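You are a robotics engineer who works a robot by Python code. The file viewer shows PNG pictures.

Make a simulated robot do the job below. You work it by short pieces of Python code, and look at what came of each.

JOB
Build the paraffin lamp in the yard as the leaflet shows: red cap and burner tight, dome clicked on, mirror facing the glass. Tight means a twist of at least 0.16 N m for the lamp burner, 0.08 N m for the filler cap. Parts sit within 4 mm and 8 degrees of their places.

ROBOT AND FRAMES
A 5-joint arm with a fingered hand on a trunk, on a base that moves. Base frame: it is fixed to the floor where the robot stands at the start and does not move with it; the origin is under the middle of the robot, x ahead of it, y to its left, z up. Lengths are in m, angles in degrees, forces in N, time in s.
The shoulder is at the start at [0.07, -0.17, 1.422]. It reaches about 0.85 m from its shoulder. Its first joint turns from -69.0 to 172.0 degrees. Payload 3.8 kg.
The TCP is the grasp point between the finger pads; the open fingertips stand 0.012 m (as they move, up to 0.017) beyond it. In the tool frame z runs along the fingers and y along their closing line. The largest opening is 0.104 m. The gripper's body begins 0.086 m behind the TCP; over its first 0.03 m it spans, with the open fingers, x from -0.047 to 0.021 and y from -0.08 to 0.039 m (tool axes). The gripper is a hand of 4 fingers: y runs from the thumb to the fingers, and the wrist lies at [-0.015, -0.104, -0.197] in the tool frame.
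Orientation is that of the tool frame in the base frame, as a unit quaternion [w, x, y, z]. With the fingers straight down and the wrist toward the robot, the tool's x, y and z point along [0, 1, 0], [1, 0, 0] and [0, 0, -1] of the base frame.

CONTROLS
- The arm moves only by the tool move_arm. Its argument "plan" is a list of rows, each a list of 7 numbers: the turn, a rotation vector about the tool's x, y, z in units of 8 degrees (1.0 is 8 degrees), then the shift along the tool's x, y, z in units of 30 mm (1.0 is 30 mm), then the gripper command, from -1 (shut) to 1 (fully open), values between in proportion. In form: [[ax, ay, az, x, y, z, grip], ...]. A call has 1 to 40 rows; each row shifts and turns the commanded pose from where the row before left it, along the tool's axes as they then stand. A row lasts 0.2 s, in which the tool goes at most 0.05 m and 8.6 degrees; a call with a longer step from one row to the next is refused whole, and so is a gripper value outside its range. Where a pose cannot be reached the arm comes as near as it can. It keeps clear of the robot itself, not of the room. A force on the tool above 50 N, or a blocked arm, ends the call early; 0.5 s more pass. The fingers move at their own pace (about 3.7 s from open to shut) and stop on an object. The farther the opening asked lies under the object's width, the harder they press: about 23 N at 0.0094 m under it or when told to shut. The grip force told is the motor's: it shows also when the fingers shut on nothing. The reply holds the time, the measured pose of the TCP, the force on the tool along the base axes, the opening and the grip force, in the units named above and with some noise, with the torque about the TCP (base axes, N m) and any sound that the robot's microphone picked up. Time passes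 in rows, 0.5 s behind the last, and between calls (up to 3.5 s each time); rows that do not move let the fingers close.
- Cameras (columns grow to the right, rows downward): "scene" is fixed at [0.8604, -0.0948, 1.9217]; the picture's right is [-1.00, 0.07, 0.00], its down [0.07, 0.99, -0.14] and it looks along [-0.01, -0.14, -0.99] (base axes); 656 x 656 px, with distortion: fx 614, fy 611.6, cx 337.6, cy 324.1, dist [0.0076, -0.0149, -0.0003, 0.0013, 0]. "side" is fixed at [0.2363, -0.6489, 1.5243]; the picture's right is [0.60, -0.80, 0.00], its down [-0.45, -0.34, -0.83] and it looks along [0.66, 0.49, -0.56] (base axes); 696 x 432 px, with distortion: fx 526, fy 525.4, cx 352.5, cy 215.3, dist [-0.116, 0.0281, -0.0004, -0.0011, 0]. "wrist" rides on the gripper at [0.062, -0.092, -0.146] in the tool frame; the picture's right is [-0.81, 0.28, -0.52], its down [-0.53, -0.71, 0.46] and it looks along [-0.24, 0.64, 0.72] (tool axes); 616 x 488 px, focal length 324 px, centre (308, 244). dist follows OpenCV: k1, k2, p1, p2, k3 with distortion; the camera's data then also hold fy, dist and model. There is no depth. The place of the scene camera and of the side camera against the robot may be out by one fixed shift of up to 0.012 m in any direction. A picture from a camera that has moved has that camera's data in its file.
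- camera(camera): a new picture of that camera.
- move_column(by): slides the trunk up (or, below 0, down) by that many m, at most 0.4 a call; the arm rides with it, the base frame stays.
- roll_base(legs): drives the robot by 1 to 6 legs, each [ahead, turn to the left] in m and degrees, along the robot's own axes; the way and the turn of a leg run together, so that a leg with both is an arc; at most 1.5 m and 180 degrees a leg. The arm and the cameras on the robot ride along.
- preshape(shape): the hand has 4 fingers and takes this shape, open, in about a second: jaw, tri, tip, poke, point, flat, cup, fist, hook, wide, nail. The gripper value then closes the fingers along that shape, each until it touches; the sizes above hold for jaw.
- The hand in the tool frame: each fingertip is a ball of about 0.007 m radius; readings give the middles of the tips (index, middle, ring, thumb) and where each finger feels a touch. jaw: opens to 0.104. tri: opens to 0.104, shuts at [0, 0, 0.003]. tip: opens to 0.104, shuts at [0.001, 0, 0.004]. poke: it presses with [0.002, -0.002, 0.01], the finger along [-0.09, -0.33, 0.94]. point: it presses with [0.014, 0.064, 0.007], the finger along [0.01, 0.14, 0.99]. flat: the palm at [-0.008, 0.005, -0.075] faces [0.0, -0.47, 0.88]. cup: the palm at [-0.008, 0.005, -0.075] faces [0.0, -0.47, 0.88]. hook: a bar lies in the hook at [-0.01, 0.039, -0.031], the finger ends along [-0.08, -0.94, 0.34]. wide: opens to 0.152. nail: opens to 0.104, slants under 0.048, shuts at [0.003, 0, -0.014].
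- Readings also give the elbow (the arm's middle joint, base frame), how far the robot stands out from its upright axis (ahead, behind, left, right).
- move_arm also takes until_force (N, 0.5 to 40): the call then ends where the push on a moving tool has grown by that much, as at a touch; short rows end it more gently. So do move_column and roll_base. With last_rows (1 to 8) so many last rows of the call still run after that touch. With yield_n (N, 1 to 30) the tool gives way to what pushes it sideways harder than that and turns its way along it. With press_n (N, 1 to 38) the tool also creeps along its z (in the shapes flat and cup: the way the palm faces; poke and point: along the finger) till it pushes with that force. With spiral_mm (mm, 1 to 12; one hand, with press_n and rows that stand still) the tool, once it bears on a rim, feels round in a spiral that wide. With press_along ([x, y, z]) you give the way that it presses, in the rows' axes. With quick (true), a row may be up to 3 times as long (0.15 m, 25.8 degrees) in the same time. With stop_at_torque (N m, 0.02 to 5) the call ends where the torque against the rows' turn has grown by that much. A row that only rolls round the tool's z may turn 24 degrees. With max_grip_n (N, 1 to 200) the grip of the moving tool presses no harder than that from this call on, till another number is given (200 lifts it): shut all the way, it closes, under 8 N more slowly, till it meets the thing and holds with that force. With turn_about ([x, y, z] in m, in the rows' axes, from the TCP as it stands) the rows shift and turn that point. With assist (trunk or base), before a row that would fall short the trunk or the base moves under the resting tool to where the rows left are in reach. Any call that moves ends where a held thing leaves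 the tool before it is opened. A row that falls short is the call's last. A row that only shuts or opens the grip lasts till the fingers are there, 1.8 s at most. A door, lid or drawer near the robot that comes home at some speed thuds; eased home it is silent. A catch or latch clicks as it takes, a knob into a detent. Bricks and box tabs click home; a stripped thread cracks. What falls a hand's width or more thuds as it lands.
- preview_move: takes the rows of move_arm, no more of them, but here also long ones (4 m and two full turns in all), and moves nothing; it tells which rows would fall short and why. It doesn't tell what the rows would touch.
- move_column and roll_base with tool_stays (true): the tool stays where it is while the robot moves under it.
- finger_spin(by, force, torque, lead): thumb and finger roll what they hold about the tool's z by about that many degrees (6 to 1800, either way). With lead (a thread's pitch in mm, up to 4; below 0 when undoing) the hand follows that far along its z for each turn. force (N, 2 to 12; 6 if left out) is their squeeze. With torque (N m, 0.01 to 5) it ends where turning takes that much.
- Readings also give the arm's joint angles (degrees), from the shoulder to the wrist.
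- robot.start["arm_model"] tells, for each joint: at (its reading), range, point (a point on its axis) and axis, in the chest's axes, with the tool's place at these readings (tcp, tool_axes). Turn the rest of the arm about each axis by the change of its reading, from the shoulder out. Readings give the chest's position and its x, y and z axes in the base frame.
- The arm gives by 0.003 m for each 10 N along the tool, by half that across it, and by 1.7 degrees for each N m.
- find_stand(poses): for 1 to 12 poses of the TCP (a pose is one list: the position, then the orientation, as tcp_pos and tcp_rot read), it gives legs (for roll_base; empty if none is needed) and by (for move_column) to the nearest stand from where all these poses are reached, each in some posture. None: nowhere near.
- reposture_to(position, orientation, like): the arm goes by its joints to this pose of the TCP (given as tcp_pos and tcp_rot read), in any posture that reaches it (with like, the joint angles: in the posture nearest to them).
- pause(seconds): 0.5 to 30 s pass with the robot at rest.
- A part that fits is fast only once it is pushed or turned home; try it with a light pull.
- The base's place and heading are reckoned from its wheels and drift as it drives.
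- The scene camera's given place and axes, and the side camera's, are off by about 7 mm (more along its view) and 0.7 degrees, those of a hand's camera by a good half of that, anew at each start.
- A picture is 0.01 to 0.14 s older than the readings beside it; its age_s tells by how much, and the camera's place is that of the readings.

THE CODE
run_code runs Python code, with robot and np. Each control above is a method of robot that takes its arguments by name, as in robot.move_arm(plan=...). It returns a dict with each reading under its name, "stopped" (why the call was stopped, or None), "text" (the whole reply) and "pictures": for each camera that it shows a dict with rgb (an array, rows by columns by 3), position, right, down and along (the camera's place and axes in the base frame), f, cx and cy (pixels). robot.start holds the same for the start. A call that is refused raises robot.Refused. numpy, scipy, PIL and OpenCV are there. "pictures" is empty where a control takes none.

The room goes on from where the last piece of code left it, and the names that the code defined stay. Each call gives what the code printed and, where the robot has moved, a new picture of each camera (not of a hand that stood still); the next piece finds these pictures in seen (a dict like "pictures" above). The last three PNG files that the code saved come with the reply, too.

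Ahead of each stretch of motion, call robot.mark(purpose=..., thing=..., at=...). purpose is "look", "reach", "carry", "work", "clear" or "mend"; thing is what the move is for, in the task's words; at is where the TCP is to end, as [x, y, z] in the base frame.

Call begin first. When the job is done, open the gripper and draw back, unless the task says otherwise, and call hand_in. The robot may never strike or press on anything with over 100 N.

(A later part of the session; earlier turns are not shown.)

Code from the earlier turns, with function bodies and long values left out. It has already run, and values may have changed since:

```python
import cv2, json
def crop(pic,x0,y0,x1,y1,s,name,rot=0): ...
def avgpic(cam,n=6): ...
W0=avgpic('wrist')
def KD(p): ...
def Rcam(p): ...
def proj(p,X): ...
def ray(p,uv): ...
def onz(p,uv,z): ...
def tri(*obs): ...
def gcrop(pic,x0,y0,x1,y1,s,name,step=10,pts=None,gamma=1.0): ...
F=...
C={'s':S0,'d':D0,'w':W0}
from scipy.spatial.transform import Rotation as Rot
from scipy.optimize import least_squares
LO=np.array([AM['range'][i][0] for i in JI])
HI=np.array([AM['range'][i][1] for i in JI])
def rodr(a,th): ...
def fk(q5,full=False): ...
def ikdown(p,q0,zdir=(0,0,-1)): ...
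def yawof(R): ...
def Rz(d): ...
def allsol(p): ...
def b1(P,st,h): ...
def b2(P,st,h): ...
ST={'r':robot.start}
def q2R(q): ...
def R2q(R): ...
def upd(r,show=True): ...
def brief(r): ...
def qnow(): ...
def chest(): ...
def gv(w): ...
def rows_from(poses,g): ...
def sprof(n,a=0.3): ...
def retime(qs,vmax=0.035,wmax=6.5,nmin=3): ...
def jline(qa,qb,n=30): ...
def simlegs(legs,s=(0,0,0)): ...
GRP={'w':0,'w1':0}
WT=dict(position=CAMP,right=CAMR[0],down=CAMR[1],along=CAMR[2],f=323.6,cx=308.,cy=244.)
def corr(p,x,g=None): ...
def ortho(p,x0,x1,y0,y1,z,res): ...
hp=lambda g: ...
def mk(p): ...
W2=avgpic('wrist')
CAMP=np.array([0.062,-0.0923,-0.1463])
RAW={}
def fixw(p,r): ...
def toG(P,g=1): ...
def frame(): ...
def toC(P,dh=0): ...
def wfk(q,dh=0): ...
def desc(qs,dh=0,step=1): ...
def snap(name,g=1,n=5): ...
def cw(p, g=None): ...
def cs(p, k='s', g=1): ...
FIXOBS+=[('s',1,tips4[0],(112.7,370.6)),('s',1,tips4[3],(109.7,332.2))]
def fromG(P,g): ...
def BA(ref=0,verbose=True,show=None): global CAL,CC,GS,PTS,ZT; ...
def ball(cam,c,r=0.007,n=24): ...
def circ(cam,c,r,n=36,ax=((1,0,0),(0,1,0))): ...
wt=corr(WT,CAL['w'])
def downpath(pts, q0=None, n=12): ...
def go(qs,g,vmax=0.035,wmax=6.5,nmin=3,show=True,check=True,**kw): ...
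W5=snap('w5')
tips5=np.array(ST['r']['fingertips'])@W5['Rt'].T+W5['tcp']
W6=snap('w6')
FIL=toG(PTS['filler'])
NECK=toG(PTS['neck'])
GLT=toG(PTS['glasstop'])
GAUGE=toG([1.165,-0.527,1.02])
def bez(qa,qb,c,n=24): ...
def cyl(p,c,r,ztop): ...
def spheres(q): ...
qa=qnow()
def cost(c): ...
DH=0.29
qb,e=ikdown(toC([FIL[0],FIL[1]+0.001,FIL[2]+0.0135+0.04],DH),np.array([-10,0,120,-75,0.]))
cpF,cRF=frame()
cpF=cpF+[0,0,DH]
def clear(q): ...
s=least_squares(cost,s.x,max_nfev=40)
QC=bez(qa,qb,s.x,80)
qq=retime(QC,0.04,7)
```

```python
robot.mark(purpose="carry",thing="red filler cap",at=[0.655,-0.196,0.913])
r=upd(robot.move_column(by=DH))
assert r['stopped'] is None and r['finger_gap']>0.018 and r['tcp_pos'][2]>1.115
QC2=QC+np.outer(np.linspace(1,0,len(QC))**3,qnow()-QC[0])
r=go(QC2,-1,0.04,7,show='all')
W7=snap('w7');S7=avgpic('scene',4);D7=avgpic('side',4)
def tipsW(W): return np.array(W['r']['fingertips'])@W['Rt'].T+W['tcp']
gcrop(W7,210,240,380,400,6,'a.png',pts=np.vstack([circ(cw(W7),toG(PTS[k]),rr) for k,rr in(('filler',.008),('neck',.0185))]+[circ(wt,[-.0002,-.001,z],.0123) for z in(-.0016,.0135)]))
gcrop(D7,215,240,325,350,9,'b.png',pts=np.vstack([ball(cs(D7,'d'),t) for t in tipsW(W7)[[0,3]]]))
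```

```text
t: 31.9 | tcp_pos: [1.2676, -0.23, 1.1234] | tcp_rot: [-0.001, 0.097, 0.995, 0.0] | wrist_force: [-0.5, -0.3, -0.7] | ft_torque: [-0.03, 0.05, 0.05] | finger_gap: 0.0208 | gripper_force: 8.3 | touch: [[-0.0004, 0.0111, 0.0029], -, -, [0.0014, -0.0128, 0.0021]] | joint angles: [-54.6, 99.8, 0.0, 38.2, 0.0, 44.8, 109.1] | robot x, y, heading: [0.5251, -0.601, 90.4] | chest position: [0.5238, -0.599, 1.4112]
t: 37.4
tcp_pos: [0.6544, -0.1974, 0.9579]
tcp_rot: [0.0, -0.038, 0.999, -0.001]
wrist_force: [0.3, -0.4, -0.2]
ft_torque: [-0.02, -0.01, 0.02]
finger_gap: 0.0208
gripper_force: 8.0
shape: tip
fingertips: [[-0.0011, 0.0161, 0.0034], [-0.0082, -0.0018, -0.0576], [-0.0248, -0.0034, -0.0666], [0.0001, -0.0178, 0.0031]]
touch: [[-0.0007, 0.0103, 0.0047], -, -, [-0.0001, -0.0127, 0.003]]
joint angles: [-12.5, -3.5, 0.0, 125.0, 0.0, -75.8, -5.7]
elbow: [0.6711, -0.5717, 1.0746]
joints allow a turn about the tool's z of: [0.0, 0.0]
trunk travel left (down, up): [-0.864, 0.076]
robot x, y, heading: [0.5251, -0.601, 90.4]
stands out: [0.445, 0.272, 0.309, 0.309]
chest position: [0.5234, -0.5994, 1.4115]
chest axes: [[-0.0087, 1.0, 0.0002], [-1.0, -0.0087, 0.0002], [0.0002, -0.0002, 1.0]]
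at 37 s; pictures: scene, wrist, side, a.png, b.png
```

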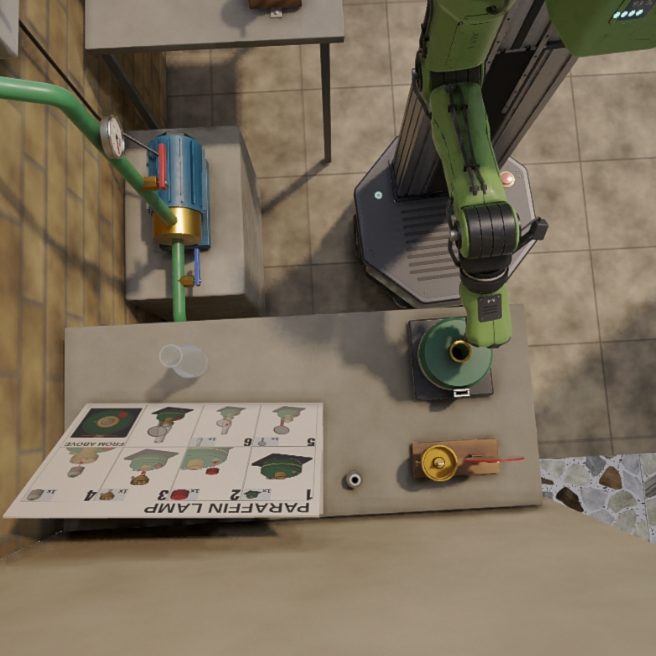

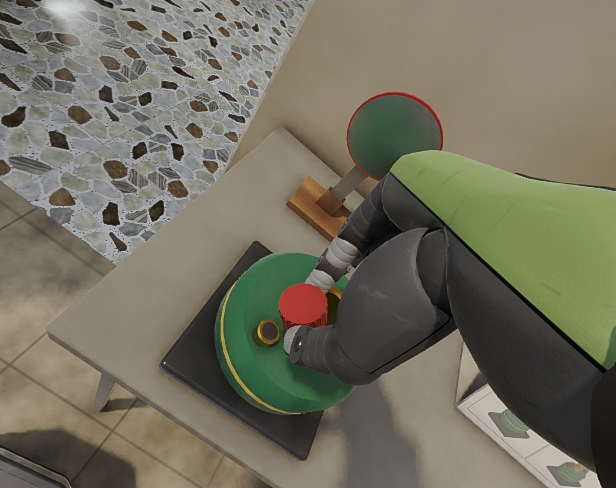

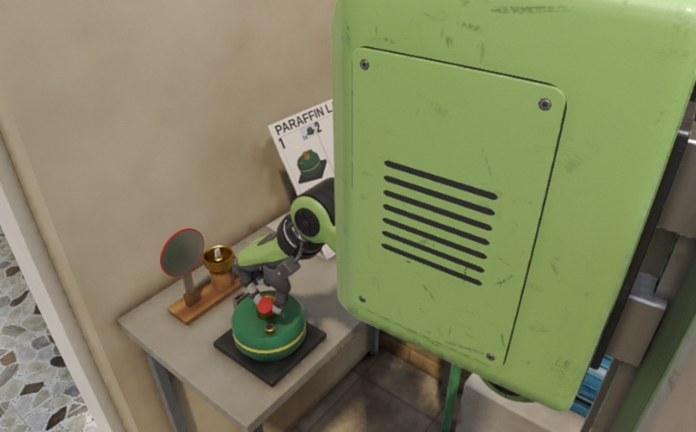

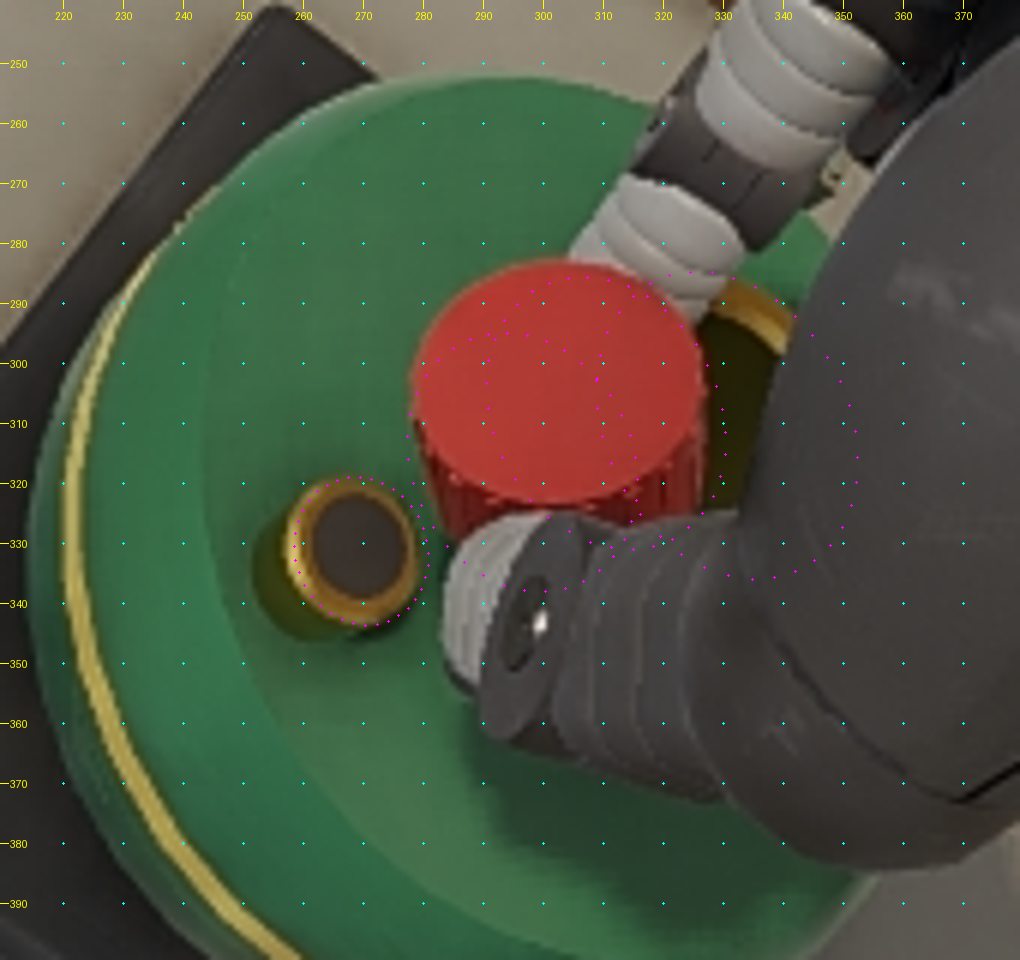

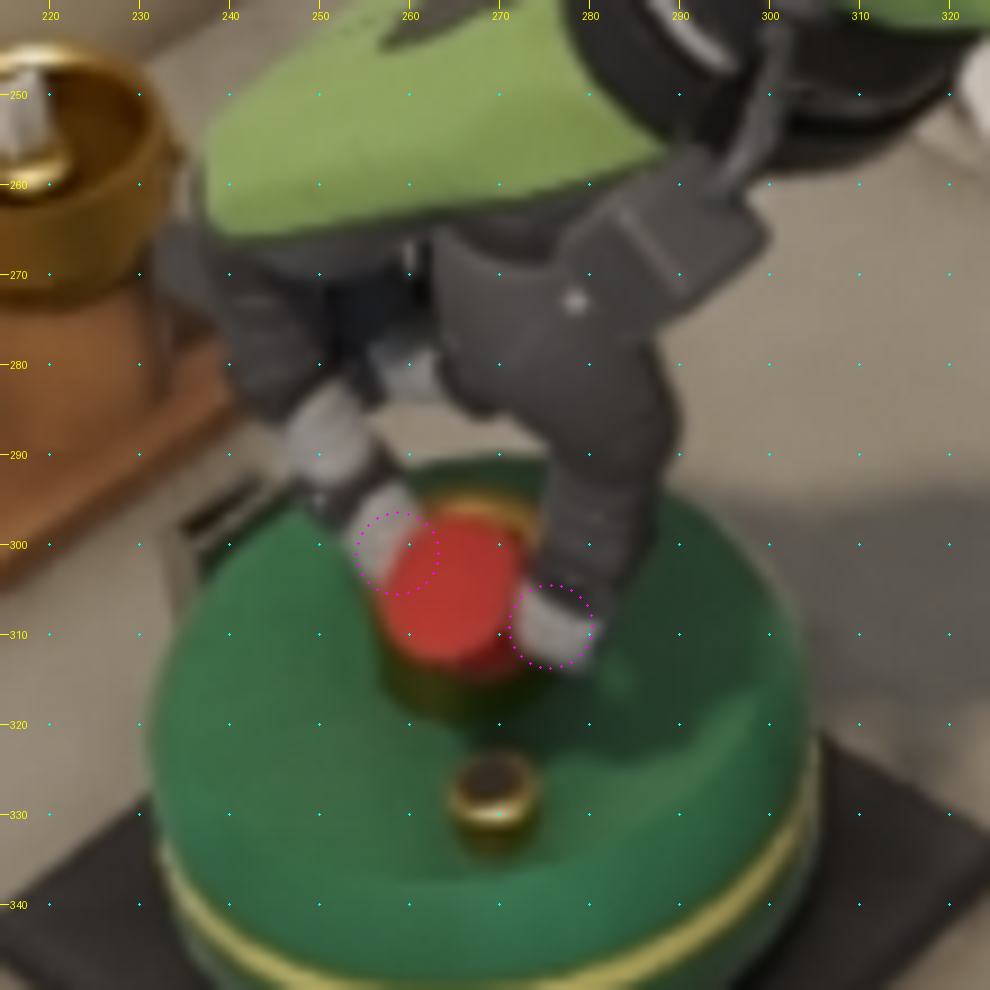

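```python
def redmask(rgb):
    a=rgb.astype(float);return (a[...,0]>1.8*a[...,1])&(a[...,0]>1.8*a[...,2])&(a[...,0]>50)
def dpoly(pts,poly):
    pts=np.array(pts,float);a=poly;b=np.roll(poly,-1,0);ab=b-a
    t=np.clip(((pts[:,None]-a)*ab).sum(2)/(ab**2).sum(1),0,1);d=pts[:,None]-(a+t[...,None]*ab);n=np.linalg.norm(d,axis=2);i=n.argmin(1);k=np.arange(len(pts))
    dd=d[k,i];return n[k,i]*np.sign(ab[i,0]*dd[:,1]-ab[i,1]*dd[:,0])
m=(redmask(W7['rgb'])&(W7['rgb'][...,0]>150)).astype(np.uint8);m[:270]=0;m[:,340:]=0
m=cv2.morphologyEx(m,cv2.MORPH_OPEN,np.ones((3,3),np.uint8))
cn=max(cv2.findContours(m,cv2.RETR_EXTERNAL,cv2.CHAIN_APPROX_NONE)[0],key=len)[:,0].astype(float)
dc=cs(D7,'d')
def f(v):
    R=Rot.from_rotvec([v[3],v[4],0]).as_matrix()
    return np.r_[dpoly(cn,circ(wt,v[:3],.0121,90,(R[:,0],R[:,1]))),(proj(dc,W7['tcp']+W7['Rt']@v[:3])[0]-[265.0,304.8])*5]
s=least_squares(f,[.002,-.001,-.001,0,-.6],x_scale=[.001]*3+[.1]*2);print(s.x[:3],np.degrees(s.x[3:]),np.std(s.fun),s.fun[-2:])
R=Rot.from_rotvec([s.x[3],s.x[4],0]).as_matrix()
for t in np.array(ST['r']['fingertips'])[[0,3]]: print(R.T@(t-s.x[:3]))
gcrop(W7,240,250,360,380,8,'a.png',pts=np.vstack([circ(wt,s.x[:3]+R[:,2]*z,.0123,36,(R[:,0],R[:,1])) for z in(0,.015)]))
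```

```text
[ 0.00623944 -0.00225596 -0.00341321] [  3.90386268 -35.10689838] 0.37566142196577534 [-1.4098969   0.37972127]
[-0.00246076  0.01889847  0.00860355]
[-0.00096587 -0.01496874  0.00983543]
at 37 s; pictures: a.png
```

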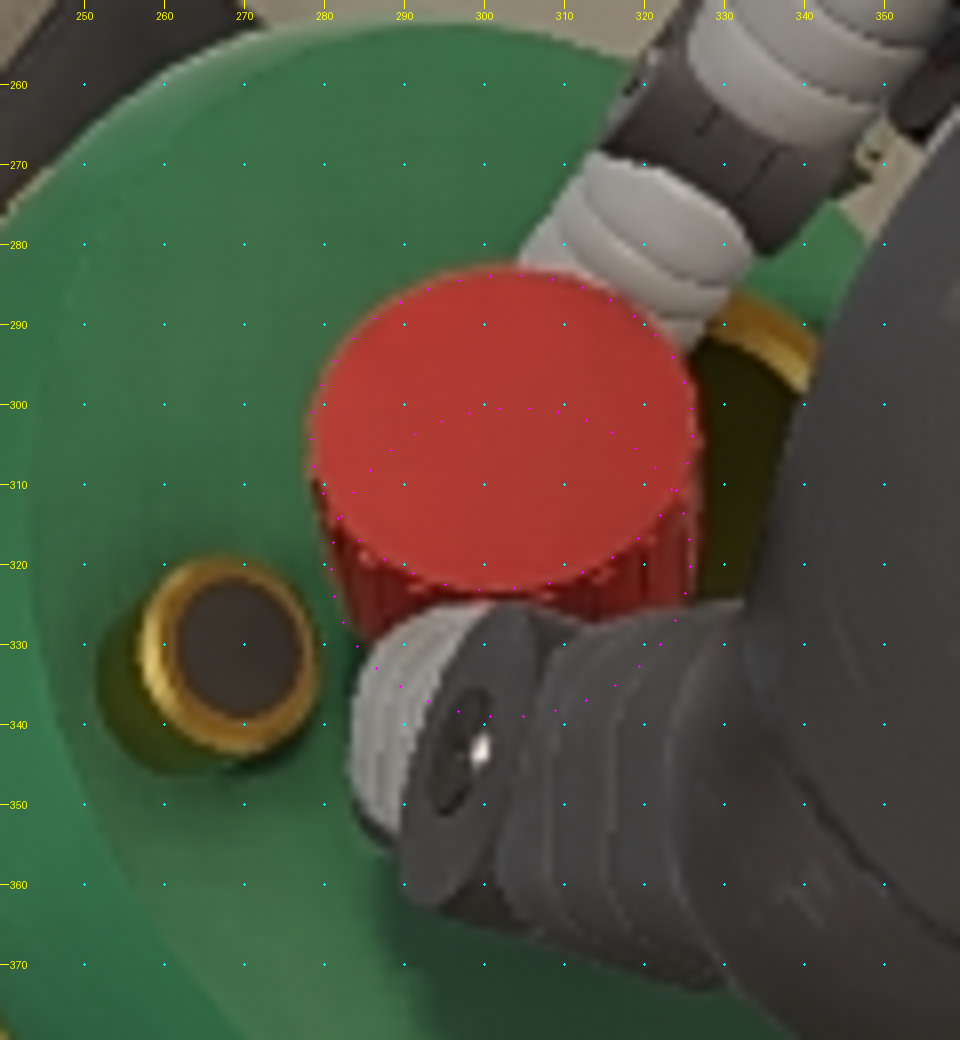

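```python
CAPFIT=s.x.copy()
C['w7']=W7;GRP['w7']=1;C['w5']=W5;GRP['w5']=1
F['filler']['w7']=(268.6,330.6);F['captop']['w5']=(311.3,306.3);F['capbot']['w5']=(297.5,314.6)
FIXOBS+=[('d',1,tipsW(W7)[3],(276.2,309.7)),('s',1,tips5[0],(119.9,370.2)),('s',1,tips5[3],(122.6,343.2))]
pts=[proj(cw(W7),[toG(PTS[k]) for k in('tcNR','tcNL','woodNR','woodNL','plateNR','plateFR')])]
gcrop(W7,30,110,350,480,3.5,'a.png',pts=np.vstack(pts),step=20)
def ov(cam,items): return np.vstack([circ(cam,c,r,60) for c,r in items])
NECK=toG(PTS['neck']);FIL=toG(PTS['filler'])
it=[(NECK,.0185),([*NECK[:2],.8955],.0185),([*NECK[:2],.8955],.055),(FIL,.0078),([*FIL[:2],.8955],.0078)]
gcrop(W2,130,205,270,335,7,'b.png',pts=ov(cw(C['w2']),it))
gcrop(W0,0,0,160,130,7,'c.png',pts=ov(cs(W0,'w'),it))
```

```text
at 37 s; pictures: a.png, b.png, c.png
```

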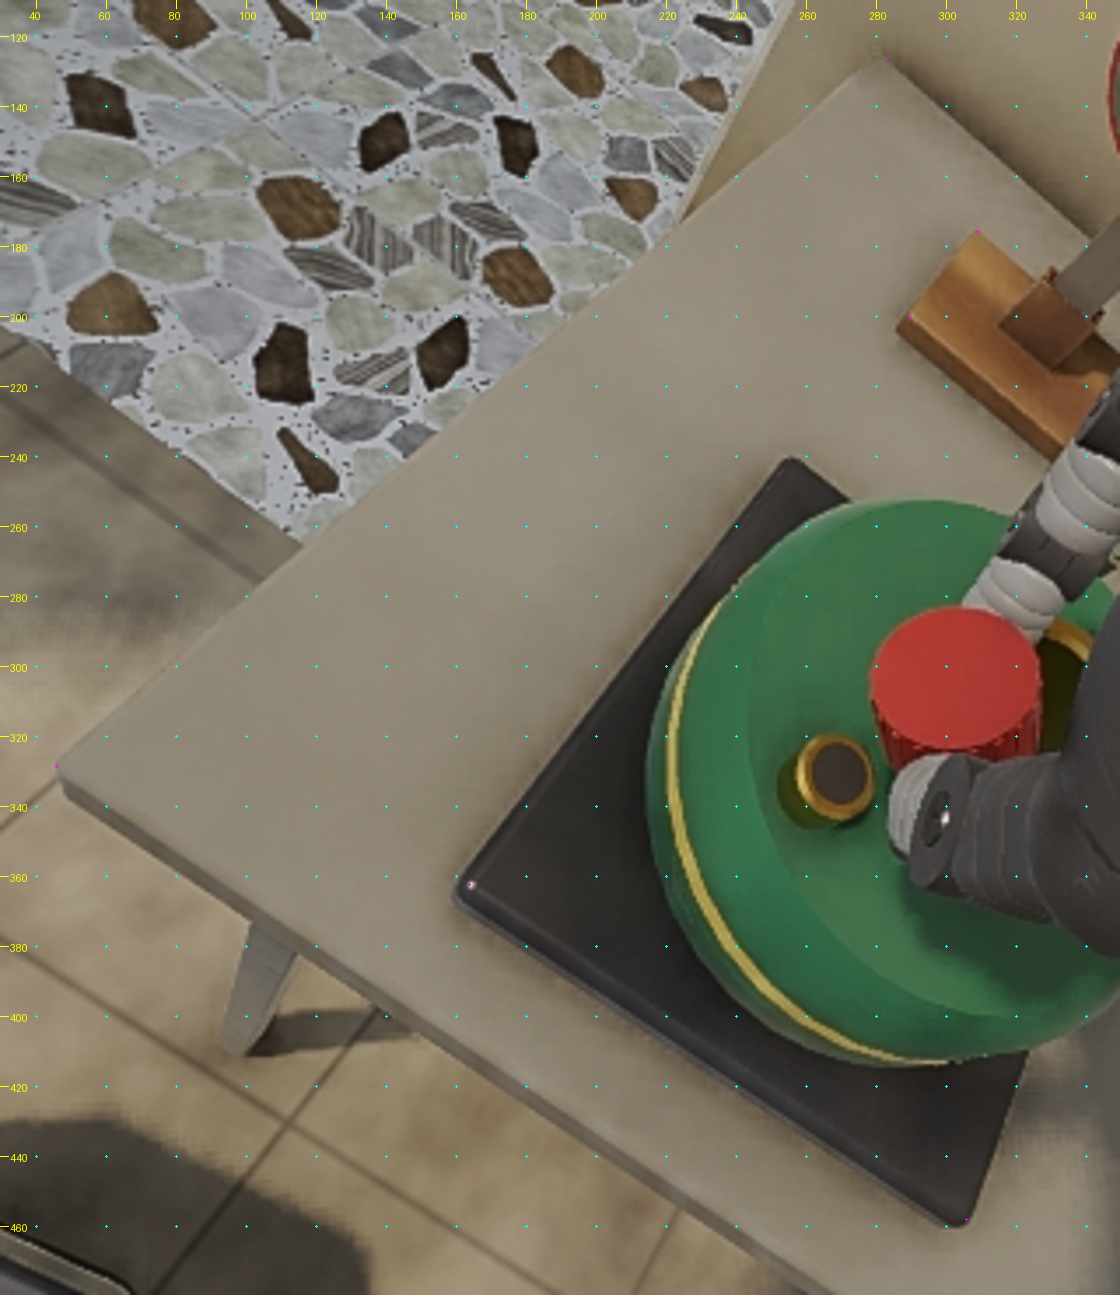

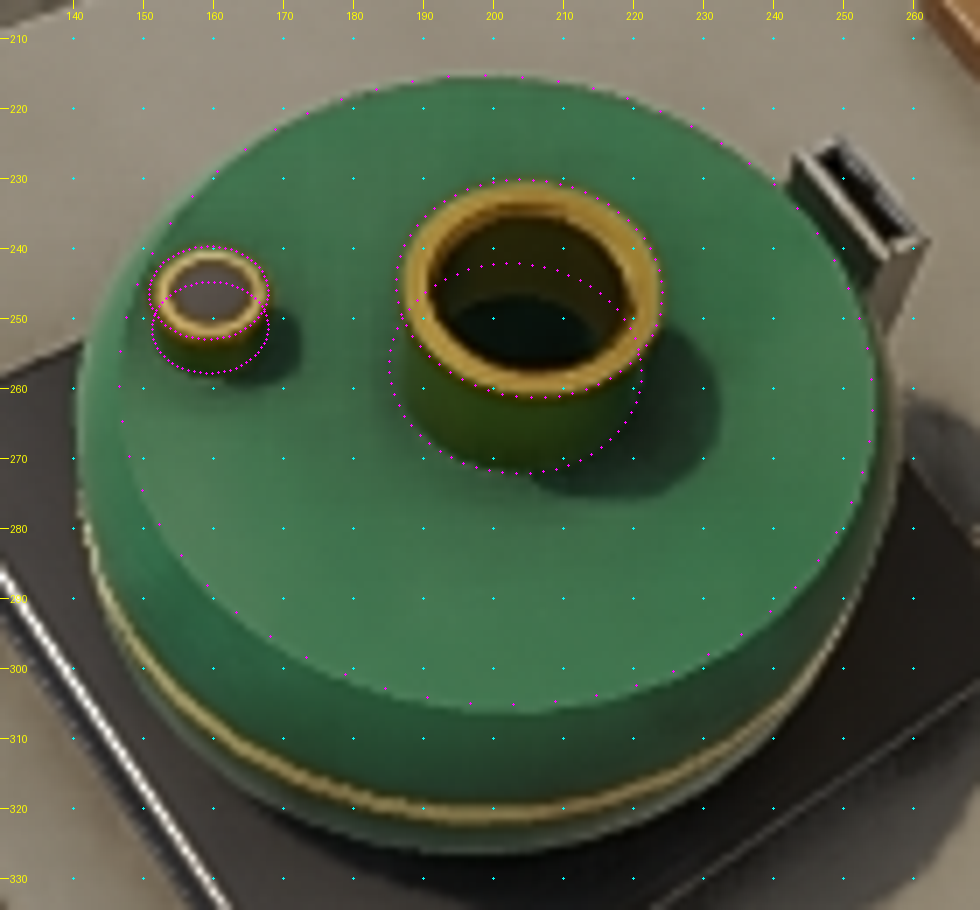

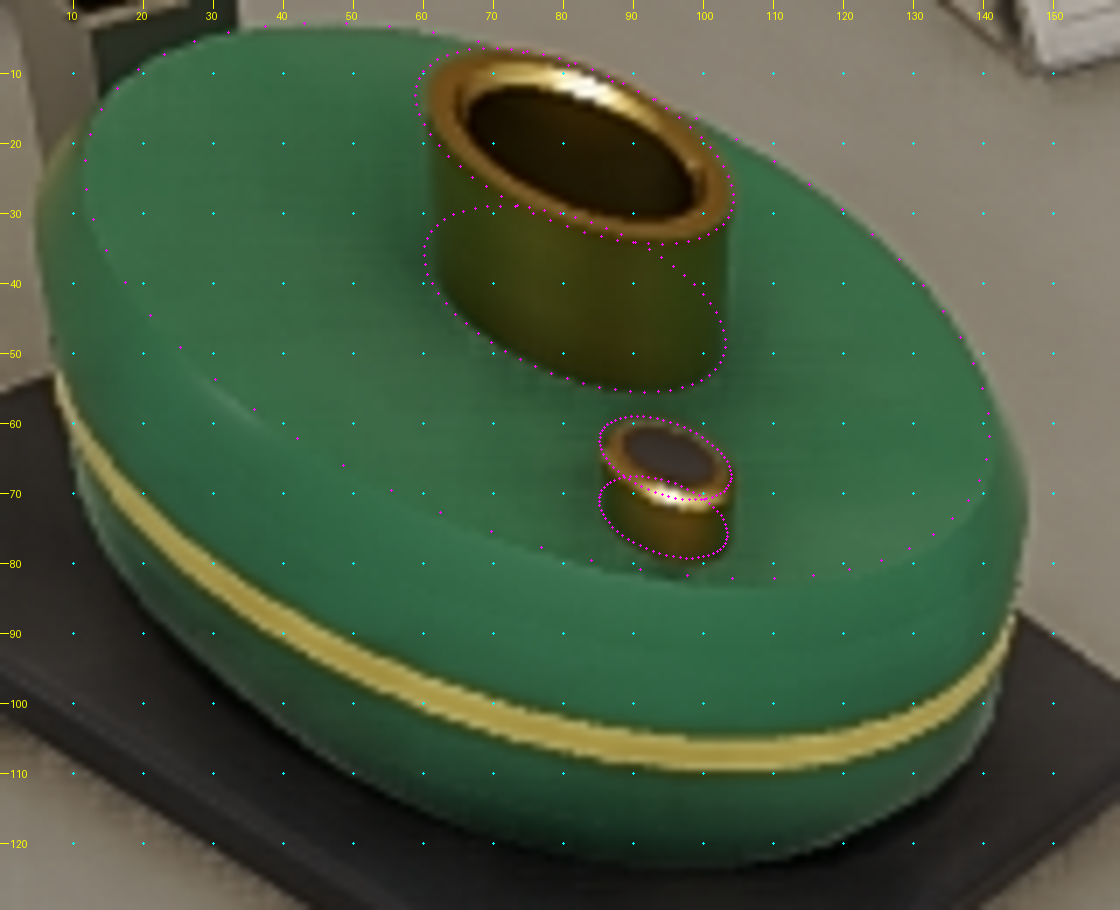

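```python
F['tcNR']['w7']=(46.0,329.6);F['woodNR']['w7']=(288.7,199.7);F['woodNL']['w7']=(308.8,175.4);F['tcNL']['w7']=(282,125.5)
BA(show=['neck','filler','socket','dometop','burnerrim','glasstop'])
wt=corr(WT,CAL['w']);NECK=toG(PTS['neck']);FIL=toG(PTS['filler']);ZTANK=FIL[2]-0.011
x0,y0=NECK[0]-0.0375,NECK[1]+0.017
robot.mark(purpose="mend",thing="red filler cap",at=[x0+.004,y0,ZTANK+0.012])
r=go(downpath([[x0,y0-.004,ZTANK+0.04],[x0,y0,ZTANK+0.019]]),-1,vmax=0.02)
r=go(downpath([[x0+.0005,y0,ZTANK+0.0168],[x0+.003,y0,ZTANK+0.014],[x0+.004,y0,ZTANK+0.0118]],n=4),-1,vmax=0.002,max_grip_n=4,until_force=7,show='all')
def look(n,items=(),held=(),box=(230,240,380,400),dbox=(205,250,305,350)):
    W=snap(n);D=avgpic('side',4);RAW['d'+n]=D
    gcrop(W,*box,int(950/(box[3]-box[1])),'a.png',pts=np.vstack([np.zeros((0,2))]+[circ(cw(W),c,r) for c,r in items]+[circ(wt,c,r) for c,r in held]))
    g=len(GS)-1
    gcrop(D,*dbox,int(900/(dbox[3]-dbox[1])),'b.png',pts=np.vstack([ball(cs(D,'d',g),t) for t in tipsW(W)[[0,3]]]))
    return W,D
W8,D8=look('w8',held=[([0,-.001,z],.0123) for z in(-.0032,.0118)])
```

```text
cost 38.4 251 121 table 0.8192 gs [[0.0, -0.0, 0.0], [-0.0367, 0.0008, 0.0417]]
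s [ 0.24 -0.41 -0.53] [-0.2  6.2 -5.9]
d [ 0.14 -0.01 -0.08] [-1.2  3.8 -7.2]
w [0.08 0.49 0.3 ] [ 0.5 -0.4  7.6]
sd w [0.4 0.5 1.  1.2]
neck [ 0.684  -0.1641  0.9198] {'s': 0.1, 'd': 0.2, 'w': 0.1, 'w1': 0.2, 'w2': 0.1}
filler [ 0.6545 -0.1966  0.9059] {'s': 0.1, 'd': 0.2, 'w': 0.3, 'w1': 0.5, 'w2': 0.2, 'w7': 0.3}
glasstop [ 1.141  -0.2073  0.9853] {'s': 0.4, 'd': 0.6, 'w1': 0.7, 'w3': 0.2}
dometop [0.881  0.0283 0.8526] {'s': 0.1, 'd': 0.3, 'w1': 0.1}
burnerrim [0.7411 0.0125 0.9025] {'s': 0.2, 'd': 0.6, 'w1': 0.5}
socket [ 0.6871 -0.0975  0.8944] {'s': 0.3, 'd': 0.4, 'w1': 0.4, 'w2': 0.2}
tips [[-0.6, -0.1], [-0.1, 0.7]] fix [[0.1, -0.3], [-0.4, 0.4], [-0.0, 0.1], [-0.2, 0.7], [-0.1, -0.4], [0.3, 0.3], [0.6, -0.8]]
t: 39.7 | tcp_pos: [0.647, -0.1477, 0.915] | tcp_rot: [0.001, -0.046, 0.999, 0.002] | wrist_force: [0.3, 0.5, 0.3] | ft_torque: [0.0, 0.01, -0.02] | finger_gap: 0.0208 | gripper_force: 7.5 | touch: [[0.0006, 0.0112, 0.0035], -, -, [-0.0002, -0.0132, 0.0028]] | joint angles: [-5.9, -3.8, 0.0, 110.0, 0.0, -67.1, -6.5] | joints allow a turn about the tool's z of: [0.0, 0.0] | robot x, y, heading: [0.5251, -0.601, 90.4] | chest position: [0.5233, -0.5993, 1.4115]
t: 41.5
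tcp_pos: [0.6519, -0.1462, 0.9074]
tcp_rot: [0.0, -0.037, 0.999, 0.002]
wrist_force: [0.5, 1.0, 2.6]
ft_torque: [0.02, -0.01, 0.01]
finger_gap: 0.0197
gripper_force: 4.5
shape: tip
fingertips: [[0.0003, 0.0169, 0.0036], [-0.0075, -0.0036, -0.0561], [-0.0252, -0.0048, -0.0629], [0.0001, -0.0178, 0.0031]]
touch: [[0.0011, 0.0139, 0.0072], -, -, [0.0003, -0.0123, 0.0032]]
joint angles: [-5.8, -3.2, 0.0, 108.3, 0.0, -65.3, -5.2]
elbow: [0.6725, -0.5333, 1.0719]
joints allow a turn about the tool's z of: [0.0, 0.0]
trunk travel left (down, up): [-0.864, 0.076]
robot x, y, heading: [0.5251, -0.601, 90.4]
stands out: [0.495, 0.272, 0.309, 0.309]
chest position: [0.5233, -0.5995, 1.4116]
chest axes: [[-0.0086, 1.0, 0.0003], [-1.0, -0.0086, 0.0001], [0.0001, -0.0003, 1.0]]
at 42 s; pictures: scene, wrist, side, a.png, b.png
```

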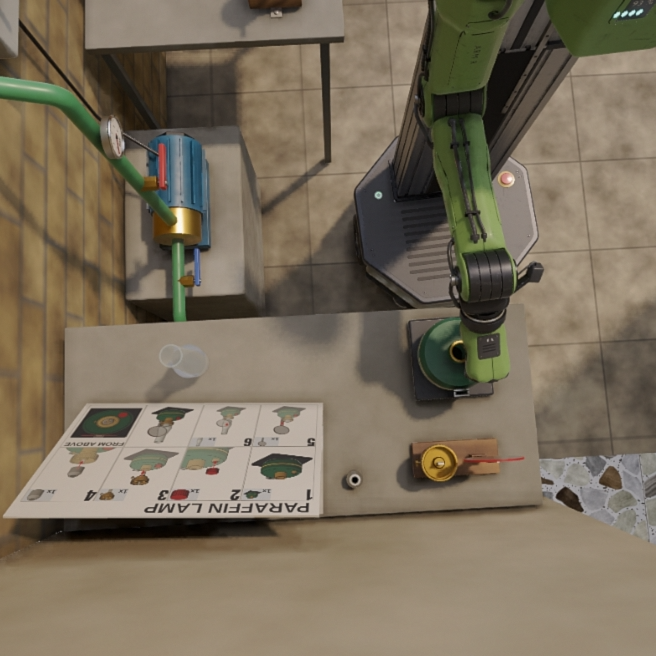

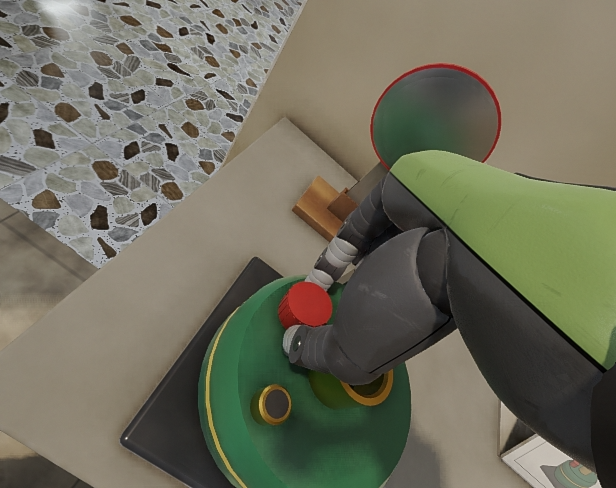

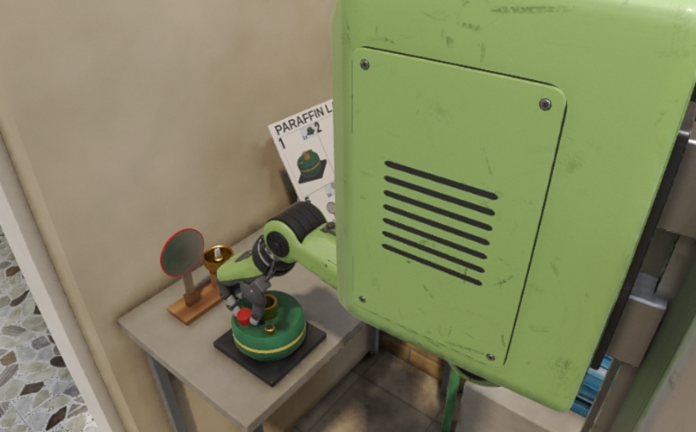

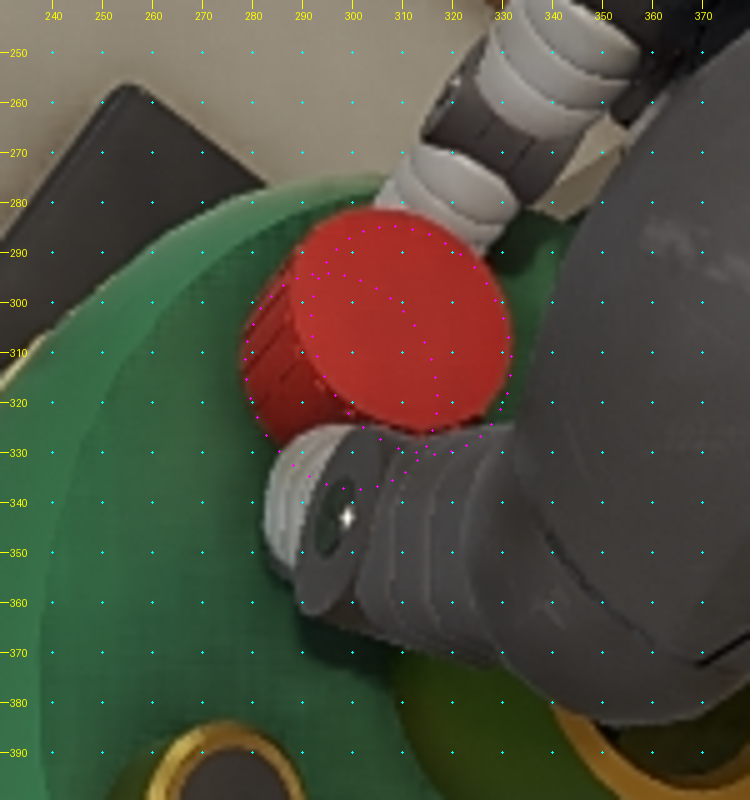

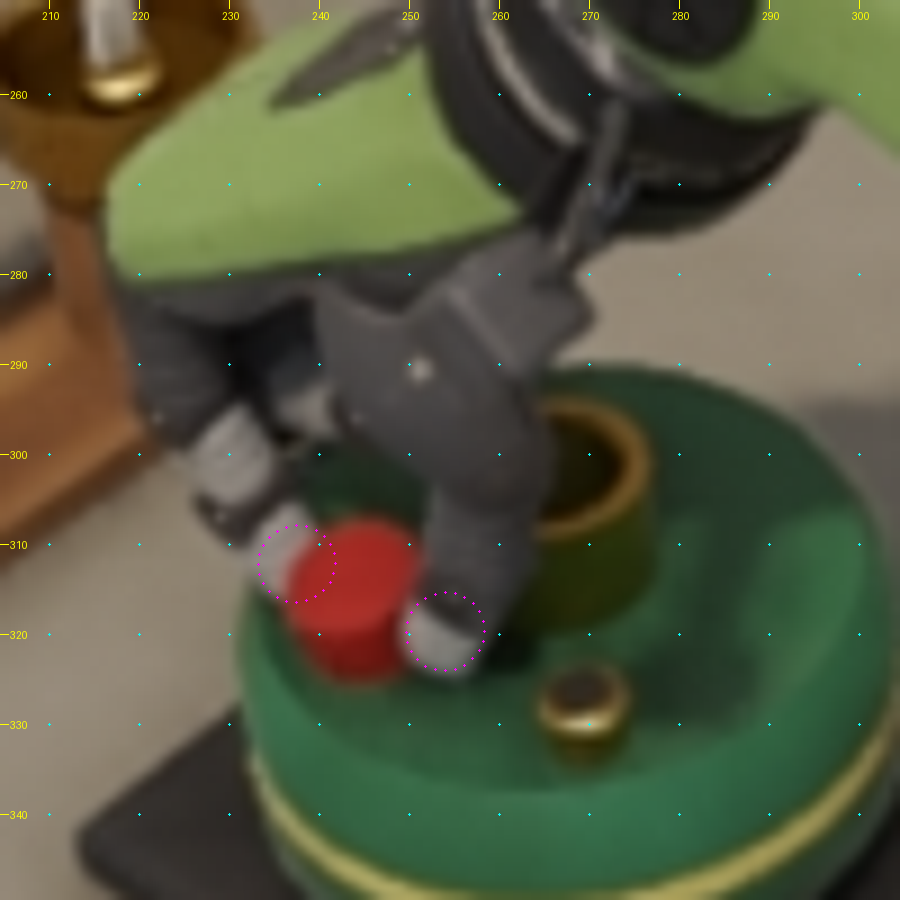

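```python
from scipy.ndimage import map_coordinates
def edgefit(rgb,model,x0,xs,prior=None,rng=4,it=4,feat=None,valid=None):
    # model(x)-> list of (closed curve Nx2, sign); moves the curves to the nearest strong edges
    img=(rgb.astype(float) if feat is None else feat(rgb.astype(float)))
    if img.ndim==2: img=img[...,None]
    x=np.array(x0,float)
    for k in range(it):
        tg=[]
        for c in model(x):
            t=np.roll(c,-1,0)-np.roll(c,1,0);n=np.c_[t[:,1],-t[:,0]];n/=np.linalg.norm(n,axis=1)[:,None]
            R_=max(1.5,rng/(1+k*.7));ss=np.arange(-R_,R_+.01,.1);P=c[:,None]+n[:,None]*ss[None,:,None]
            g=sum((map_coordinates(img[...,j],[(P+.6*n[:,None])[...,1],(P+.6*n[:,None])[...,0]],order=3)-map_coordinates(img[...,j],[(P-.6*n[:,None])[...,1],(P-.6*n[:,None])[...,0]],order=3))**2 for j in range(img.shape[2]))**.5
            i=g.argmax(1);w=(g.max(1)>6)&(i>0)&(i<len(ss)-1)
            if valid is not None: w&=valid(c)
            tg.append((P[np.arange(len(c)),i],n,w))
        def f(v): return np.concatenate([(((c-p)*n).sum(1))[w] for c,(p,n,w) in zip(model(v),tg)]+([np.atleast_1d(prior(v))] if prior else []))
        s=least_squares(f,x,x_scale=xs,loss='cauchy',f_scale=.4);x=s.x
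    return x,float(np.median(np.abs(s.fun))),sum(int(w.sum()) for _,_,w in tg)
def capfit(W,x0=(.001,-.001,-.004,0,-.1),name='c.png'):
    def model(v):
        R=Rot.from_rotvec([v[3],v[4],0]).as_matrix();return [circ(wt,v[:3],RCAP,72,(R[:,0],R[:,1]))]
    x,e,n=edgefit(W['rgb'],model,x0,[.001]*3+[.1]*2,valid=lambda c:c[:,1]<323.5)
    R=Rot.from_rotvec([x[3],x[4],0]).as_matrix()
    print('cap top',x[:3].round(4),'tilt',np.degrees(x[3:]).round(1),'bottom',(x[:3]+R[:,2]*.015).round(4),e,n)
    gcrop(W,250,260,360,370,8,name,pts=np.vstack([circ(wt,x[:3]+R[:,2]*z,RCAP,36,(R[:,0],R[:,1])) for z in(0,.015)]));return x
x,e,n=edgefit(W5['rgb'],lambda v:[circ(wt,[v[0],v[1],-.002],v[2],72)],[0,0,.0123],[.001]*3);print(x,e,n);RCAP=x[2]
capfit(W6,(0,-.001,-.002,0,0),'a.png');capfit(W8)
```

```text
[-3.10452529e-04 -5.38054645e-06  1.25884145e-02] 0.18533413269008578 70
cap top [ 0.0027 -0.0064 -0.0107] tilt [5.6 0.2] bottom [ 0.0028 -0.0078  0.0042] 0.19336385991552357 49
cap top [ 0.0038 -0.0018 -0.0072] tilt [ 5.3 -8.4] bottom [ 0.0016 -0.0032  0.0076] 0.11947413790336751 60
at 42 s; pictures: a.png, c.png
```

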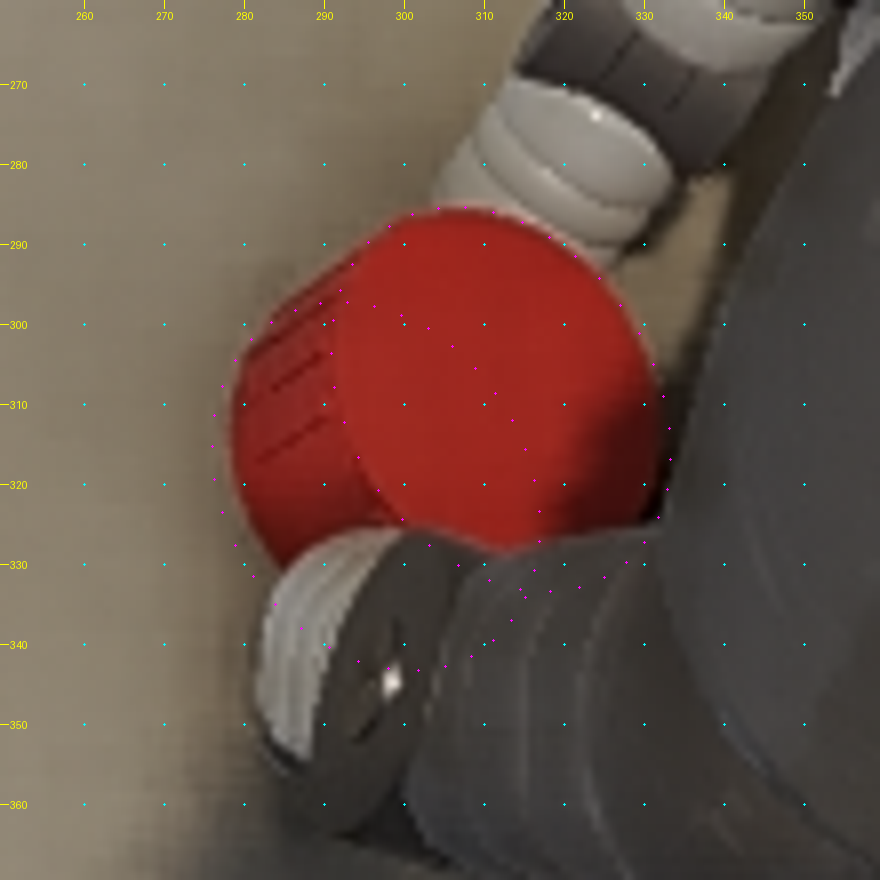

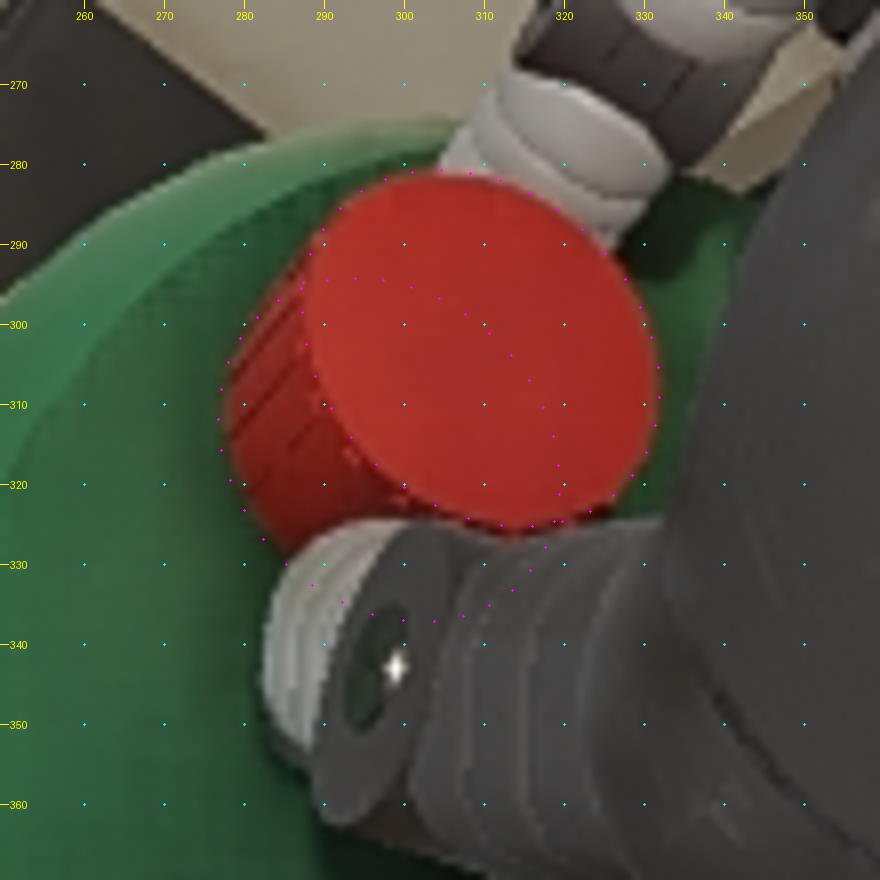

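```python
r=upd(robot.move_arm(plan=[[0,0,0,0,0,-0.001/0.03,gv(0.030)],[0,0,0,0,0,0,gv(0.030)]]),'all')
W9,D9=look('w9')
zc=W9['tcp'][2]-ZTANK-0.015
x,e,n=edgefit(W9['rgb'],lambda v:[circ(wt,[v[0],v[1],zc],v[2],72)],[0,0,.0123],[.001]*3,rng=5);print(zc,x,e,n)
x2,e,n=edgefit(W9['rgb'],lambda v:[circ(wt,v,RCAP,72)],[x[0],x[1],zc],[.001]*3,rng=2);print(x2,e,n)
gcrop(W9,250,260,360,370,8,'a.png',pts=np.vstack([circ(wt,[x[0],x[1],zc+z],x[2]) for z in(0,.015)]))
for W in(W7,W8,W9):
    xf,e,n=edgefit(W['rgb'],lambda v:[circ(cw(W),[v[0],v[1],FIL[2]],v[2],48)],[FIL[0],FIL[1],.0056],[.001]*3,rng=2.5);print(xf.round(4),e,n,proj(cw(W),[xf[0],xf[1],FIL[2]]),(W['rawpos']-W['position']).round(4))
```

```text
t: 42.7
tcp_pos: [0.652, -0.1464, 0.9073]
tcp_rot: [0.0, -0.038, 0.999, 0.002]
wrist_force: [0.9, -0.2, 1.2]
ft_torque: [0.01, 0.02, -0.02]
finger_gap: 0.0304
gripper_force: 0.1
shape: tip
fingertips: [[0.0003, 0.0232, 0.0048], [-0.0082, -0.0034, -0.0559], [-0.0252, -0.0048, -0.0629], [-0.0002, -0.0232, 0.0036]]
touch: [[0.004, 0.0243, 0.013], -, -, -]
joint angles: [-5.9, -3.2, 0.0, 108.4, 0.0, -65.4, -5.3]
elbow: [0.6725, -0.5333, 1.0719]
joints allow a turn about the tool's z of: [0.0, 0.0]
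trunk travel left (down, up): [-0.864, 0.076]
robot x, y, heading: [0.5251, -0.601, 90.4]
stands out: [0.498, 0.272, 0.309, 0.309]
chest position: [0.5234, -0.5992, 1.4115]
chest axes: [[-0.0087, 1.0, 0.0001], [-1.0, -0.0087, 0.0001], [0.0001, -0.0001, 1.0]]
-0.002604819511833653 [ 4.78081906e-05 -9.75139574e-04  1.26839546e-02] 0.19348504066372801 69
[ 0.00048133 -0.00159892 -0.00362904] 0.198408569877933 69
[ 0.6545 -0.1965  0.0057] 0.09185989321522697 40 [[269.41045407 330.47490309]] [-0.0012  0.0013  0.0003]
[ 0.6551 -0.196   0.0064] 0.3389415481611763 39 [[275.18242381 402.80190875]] [0.0001 0.0003 0.0005]
[ 0.6551 -0.196   0.0064] 0.33267403451403216 39 [[275.3232122  402.06377567]] [0.0001 0.0003 0.0005]
at 43 s; pictures: scene, wrist, side, b.png, a.png
```

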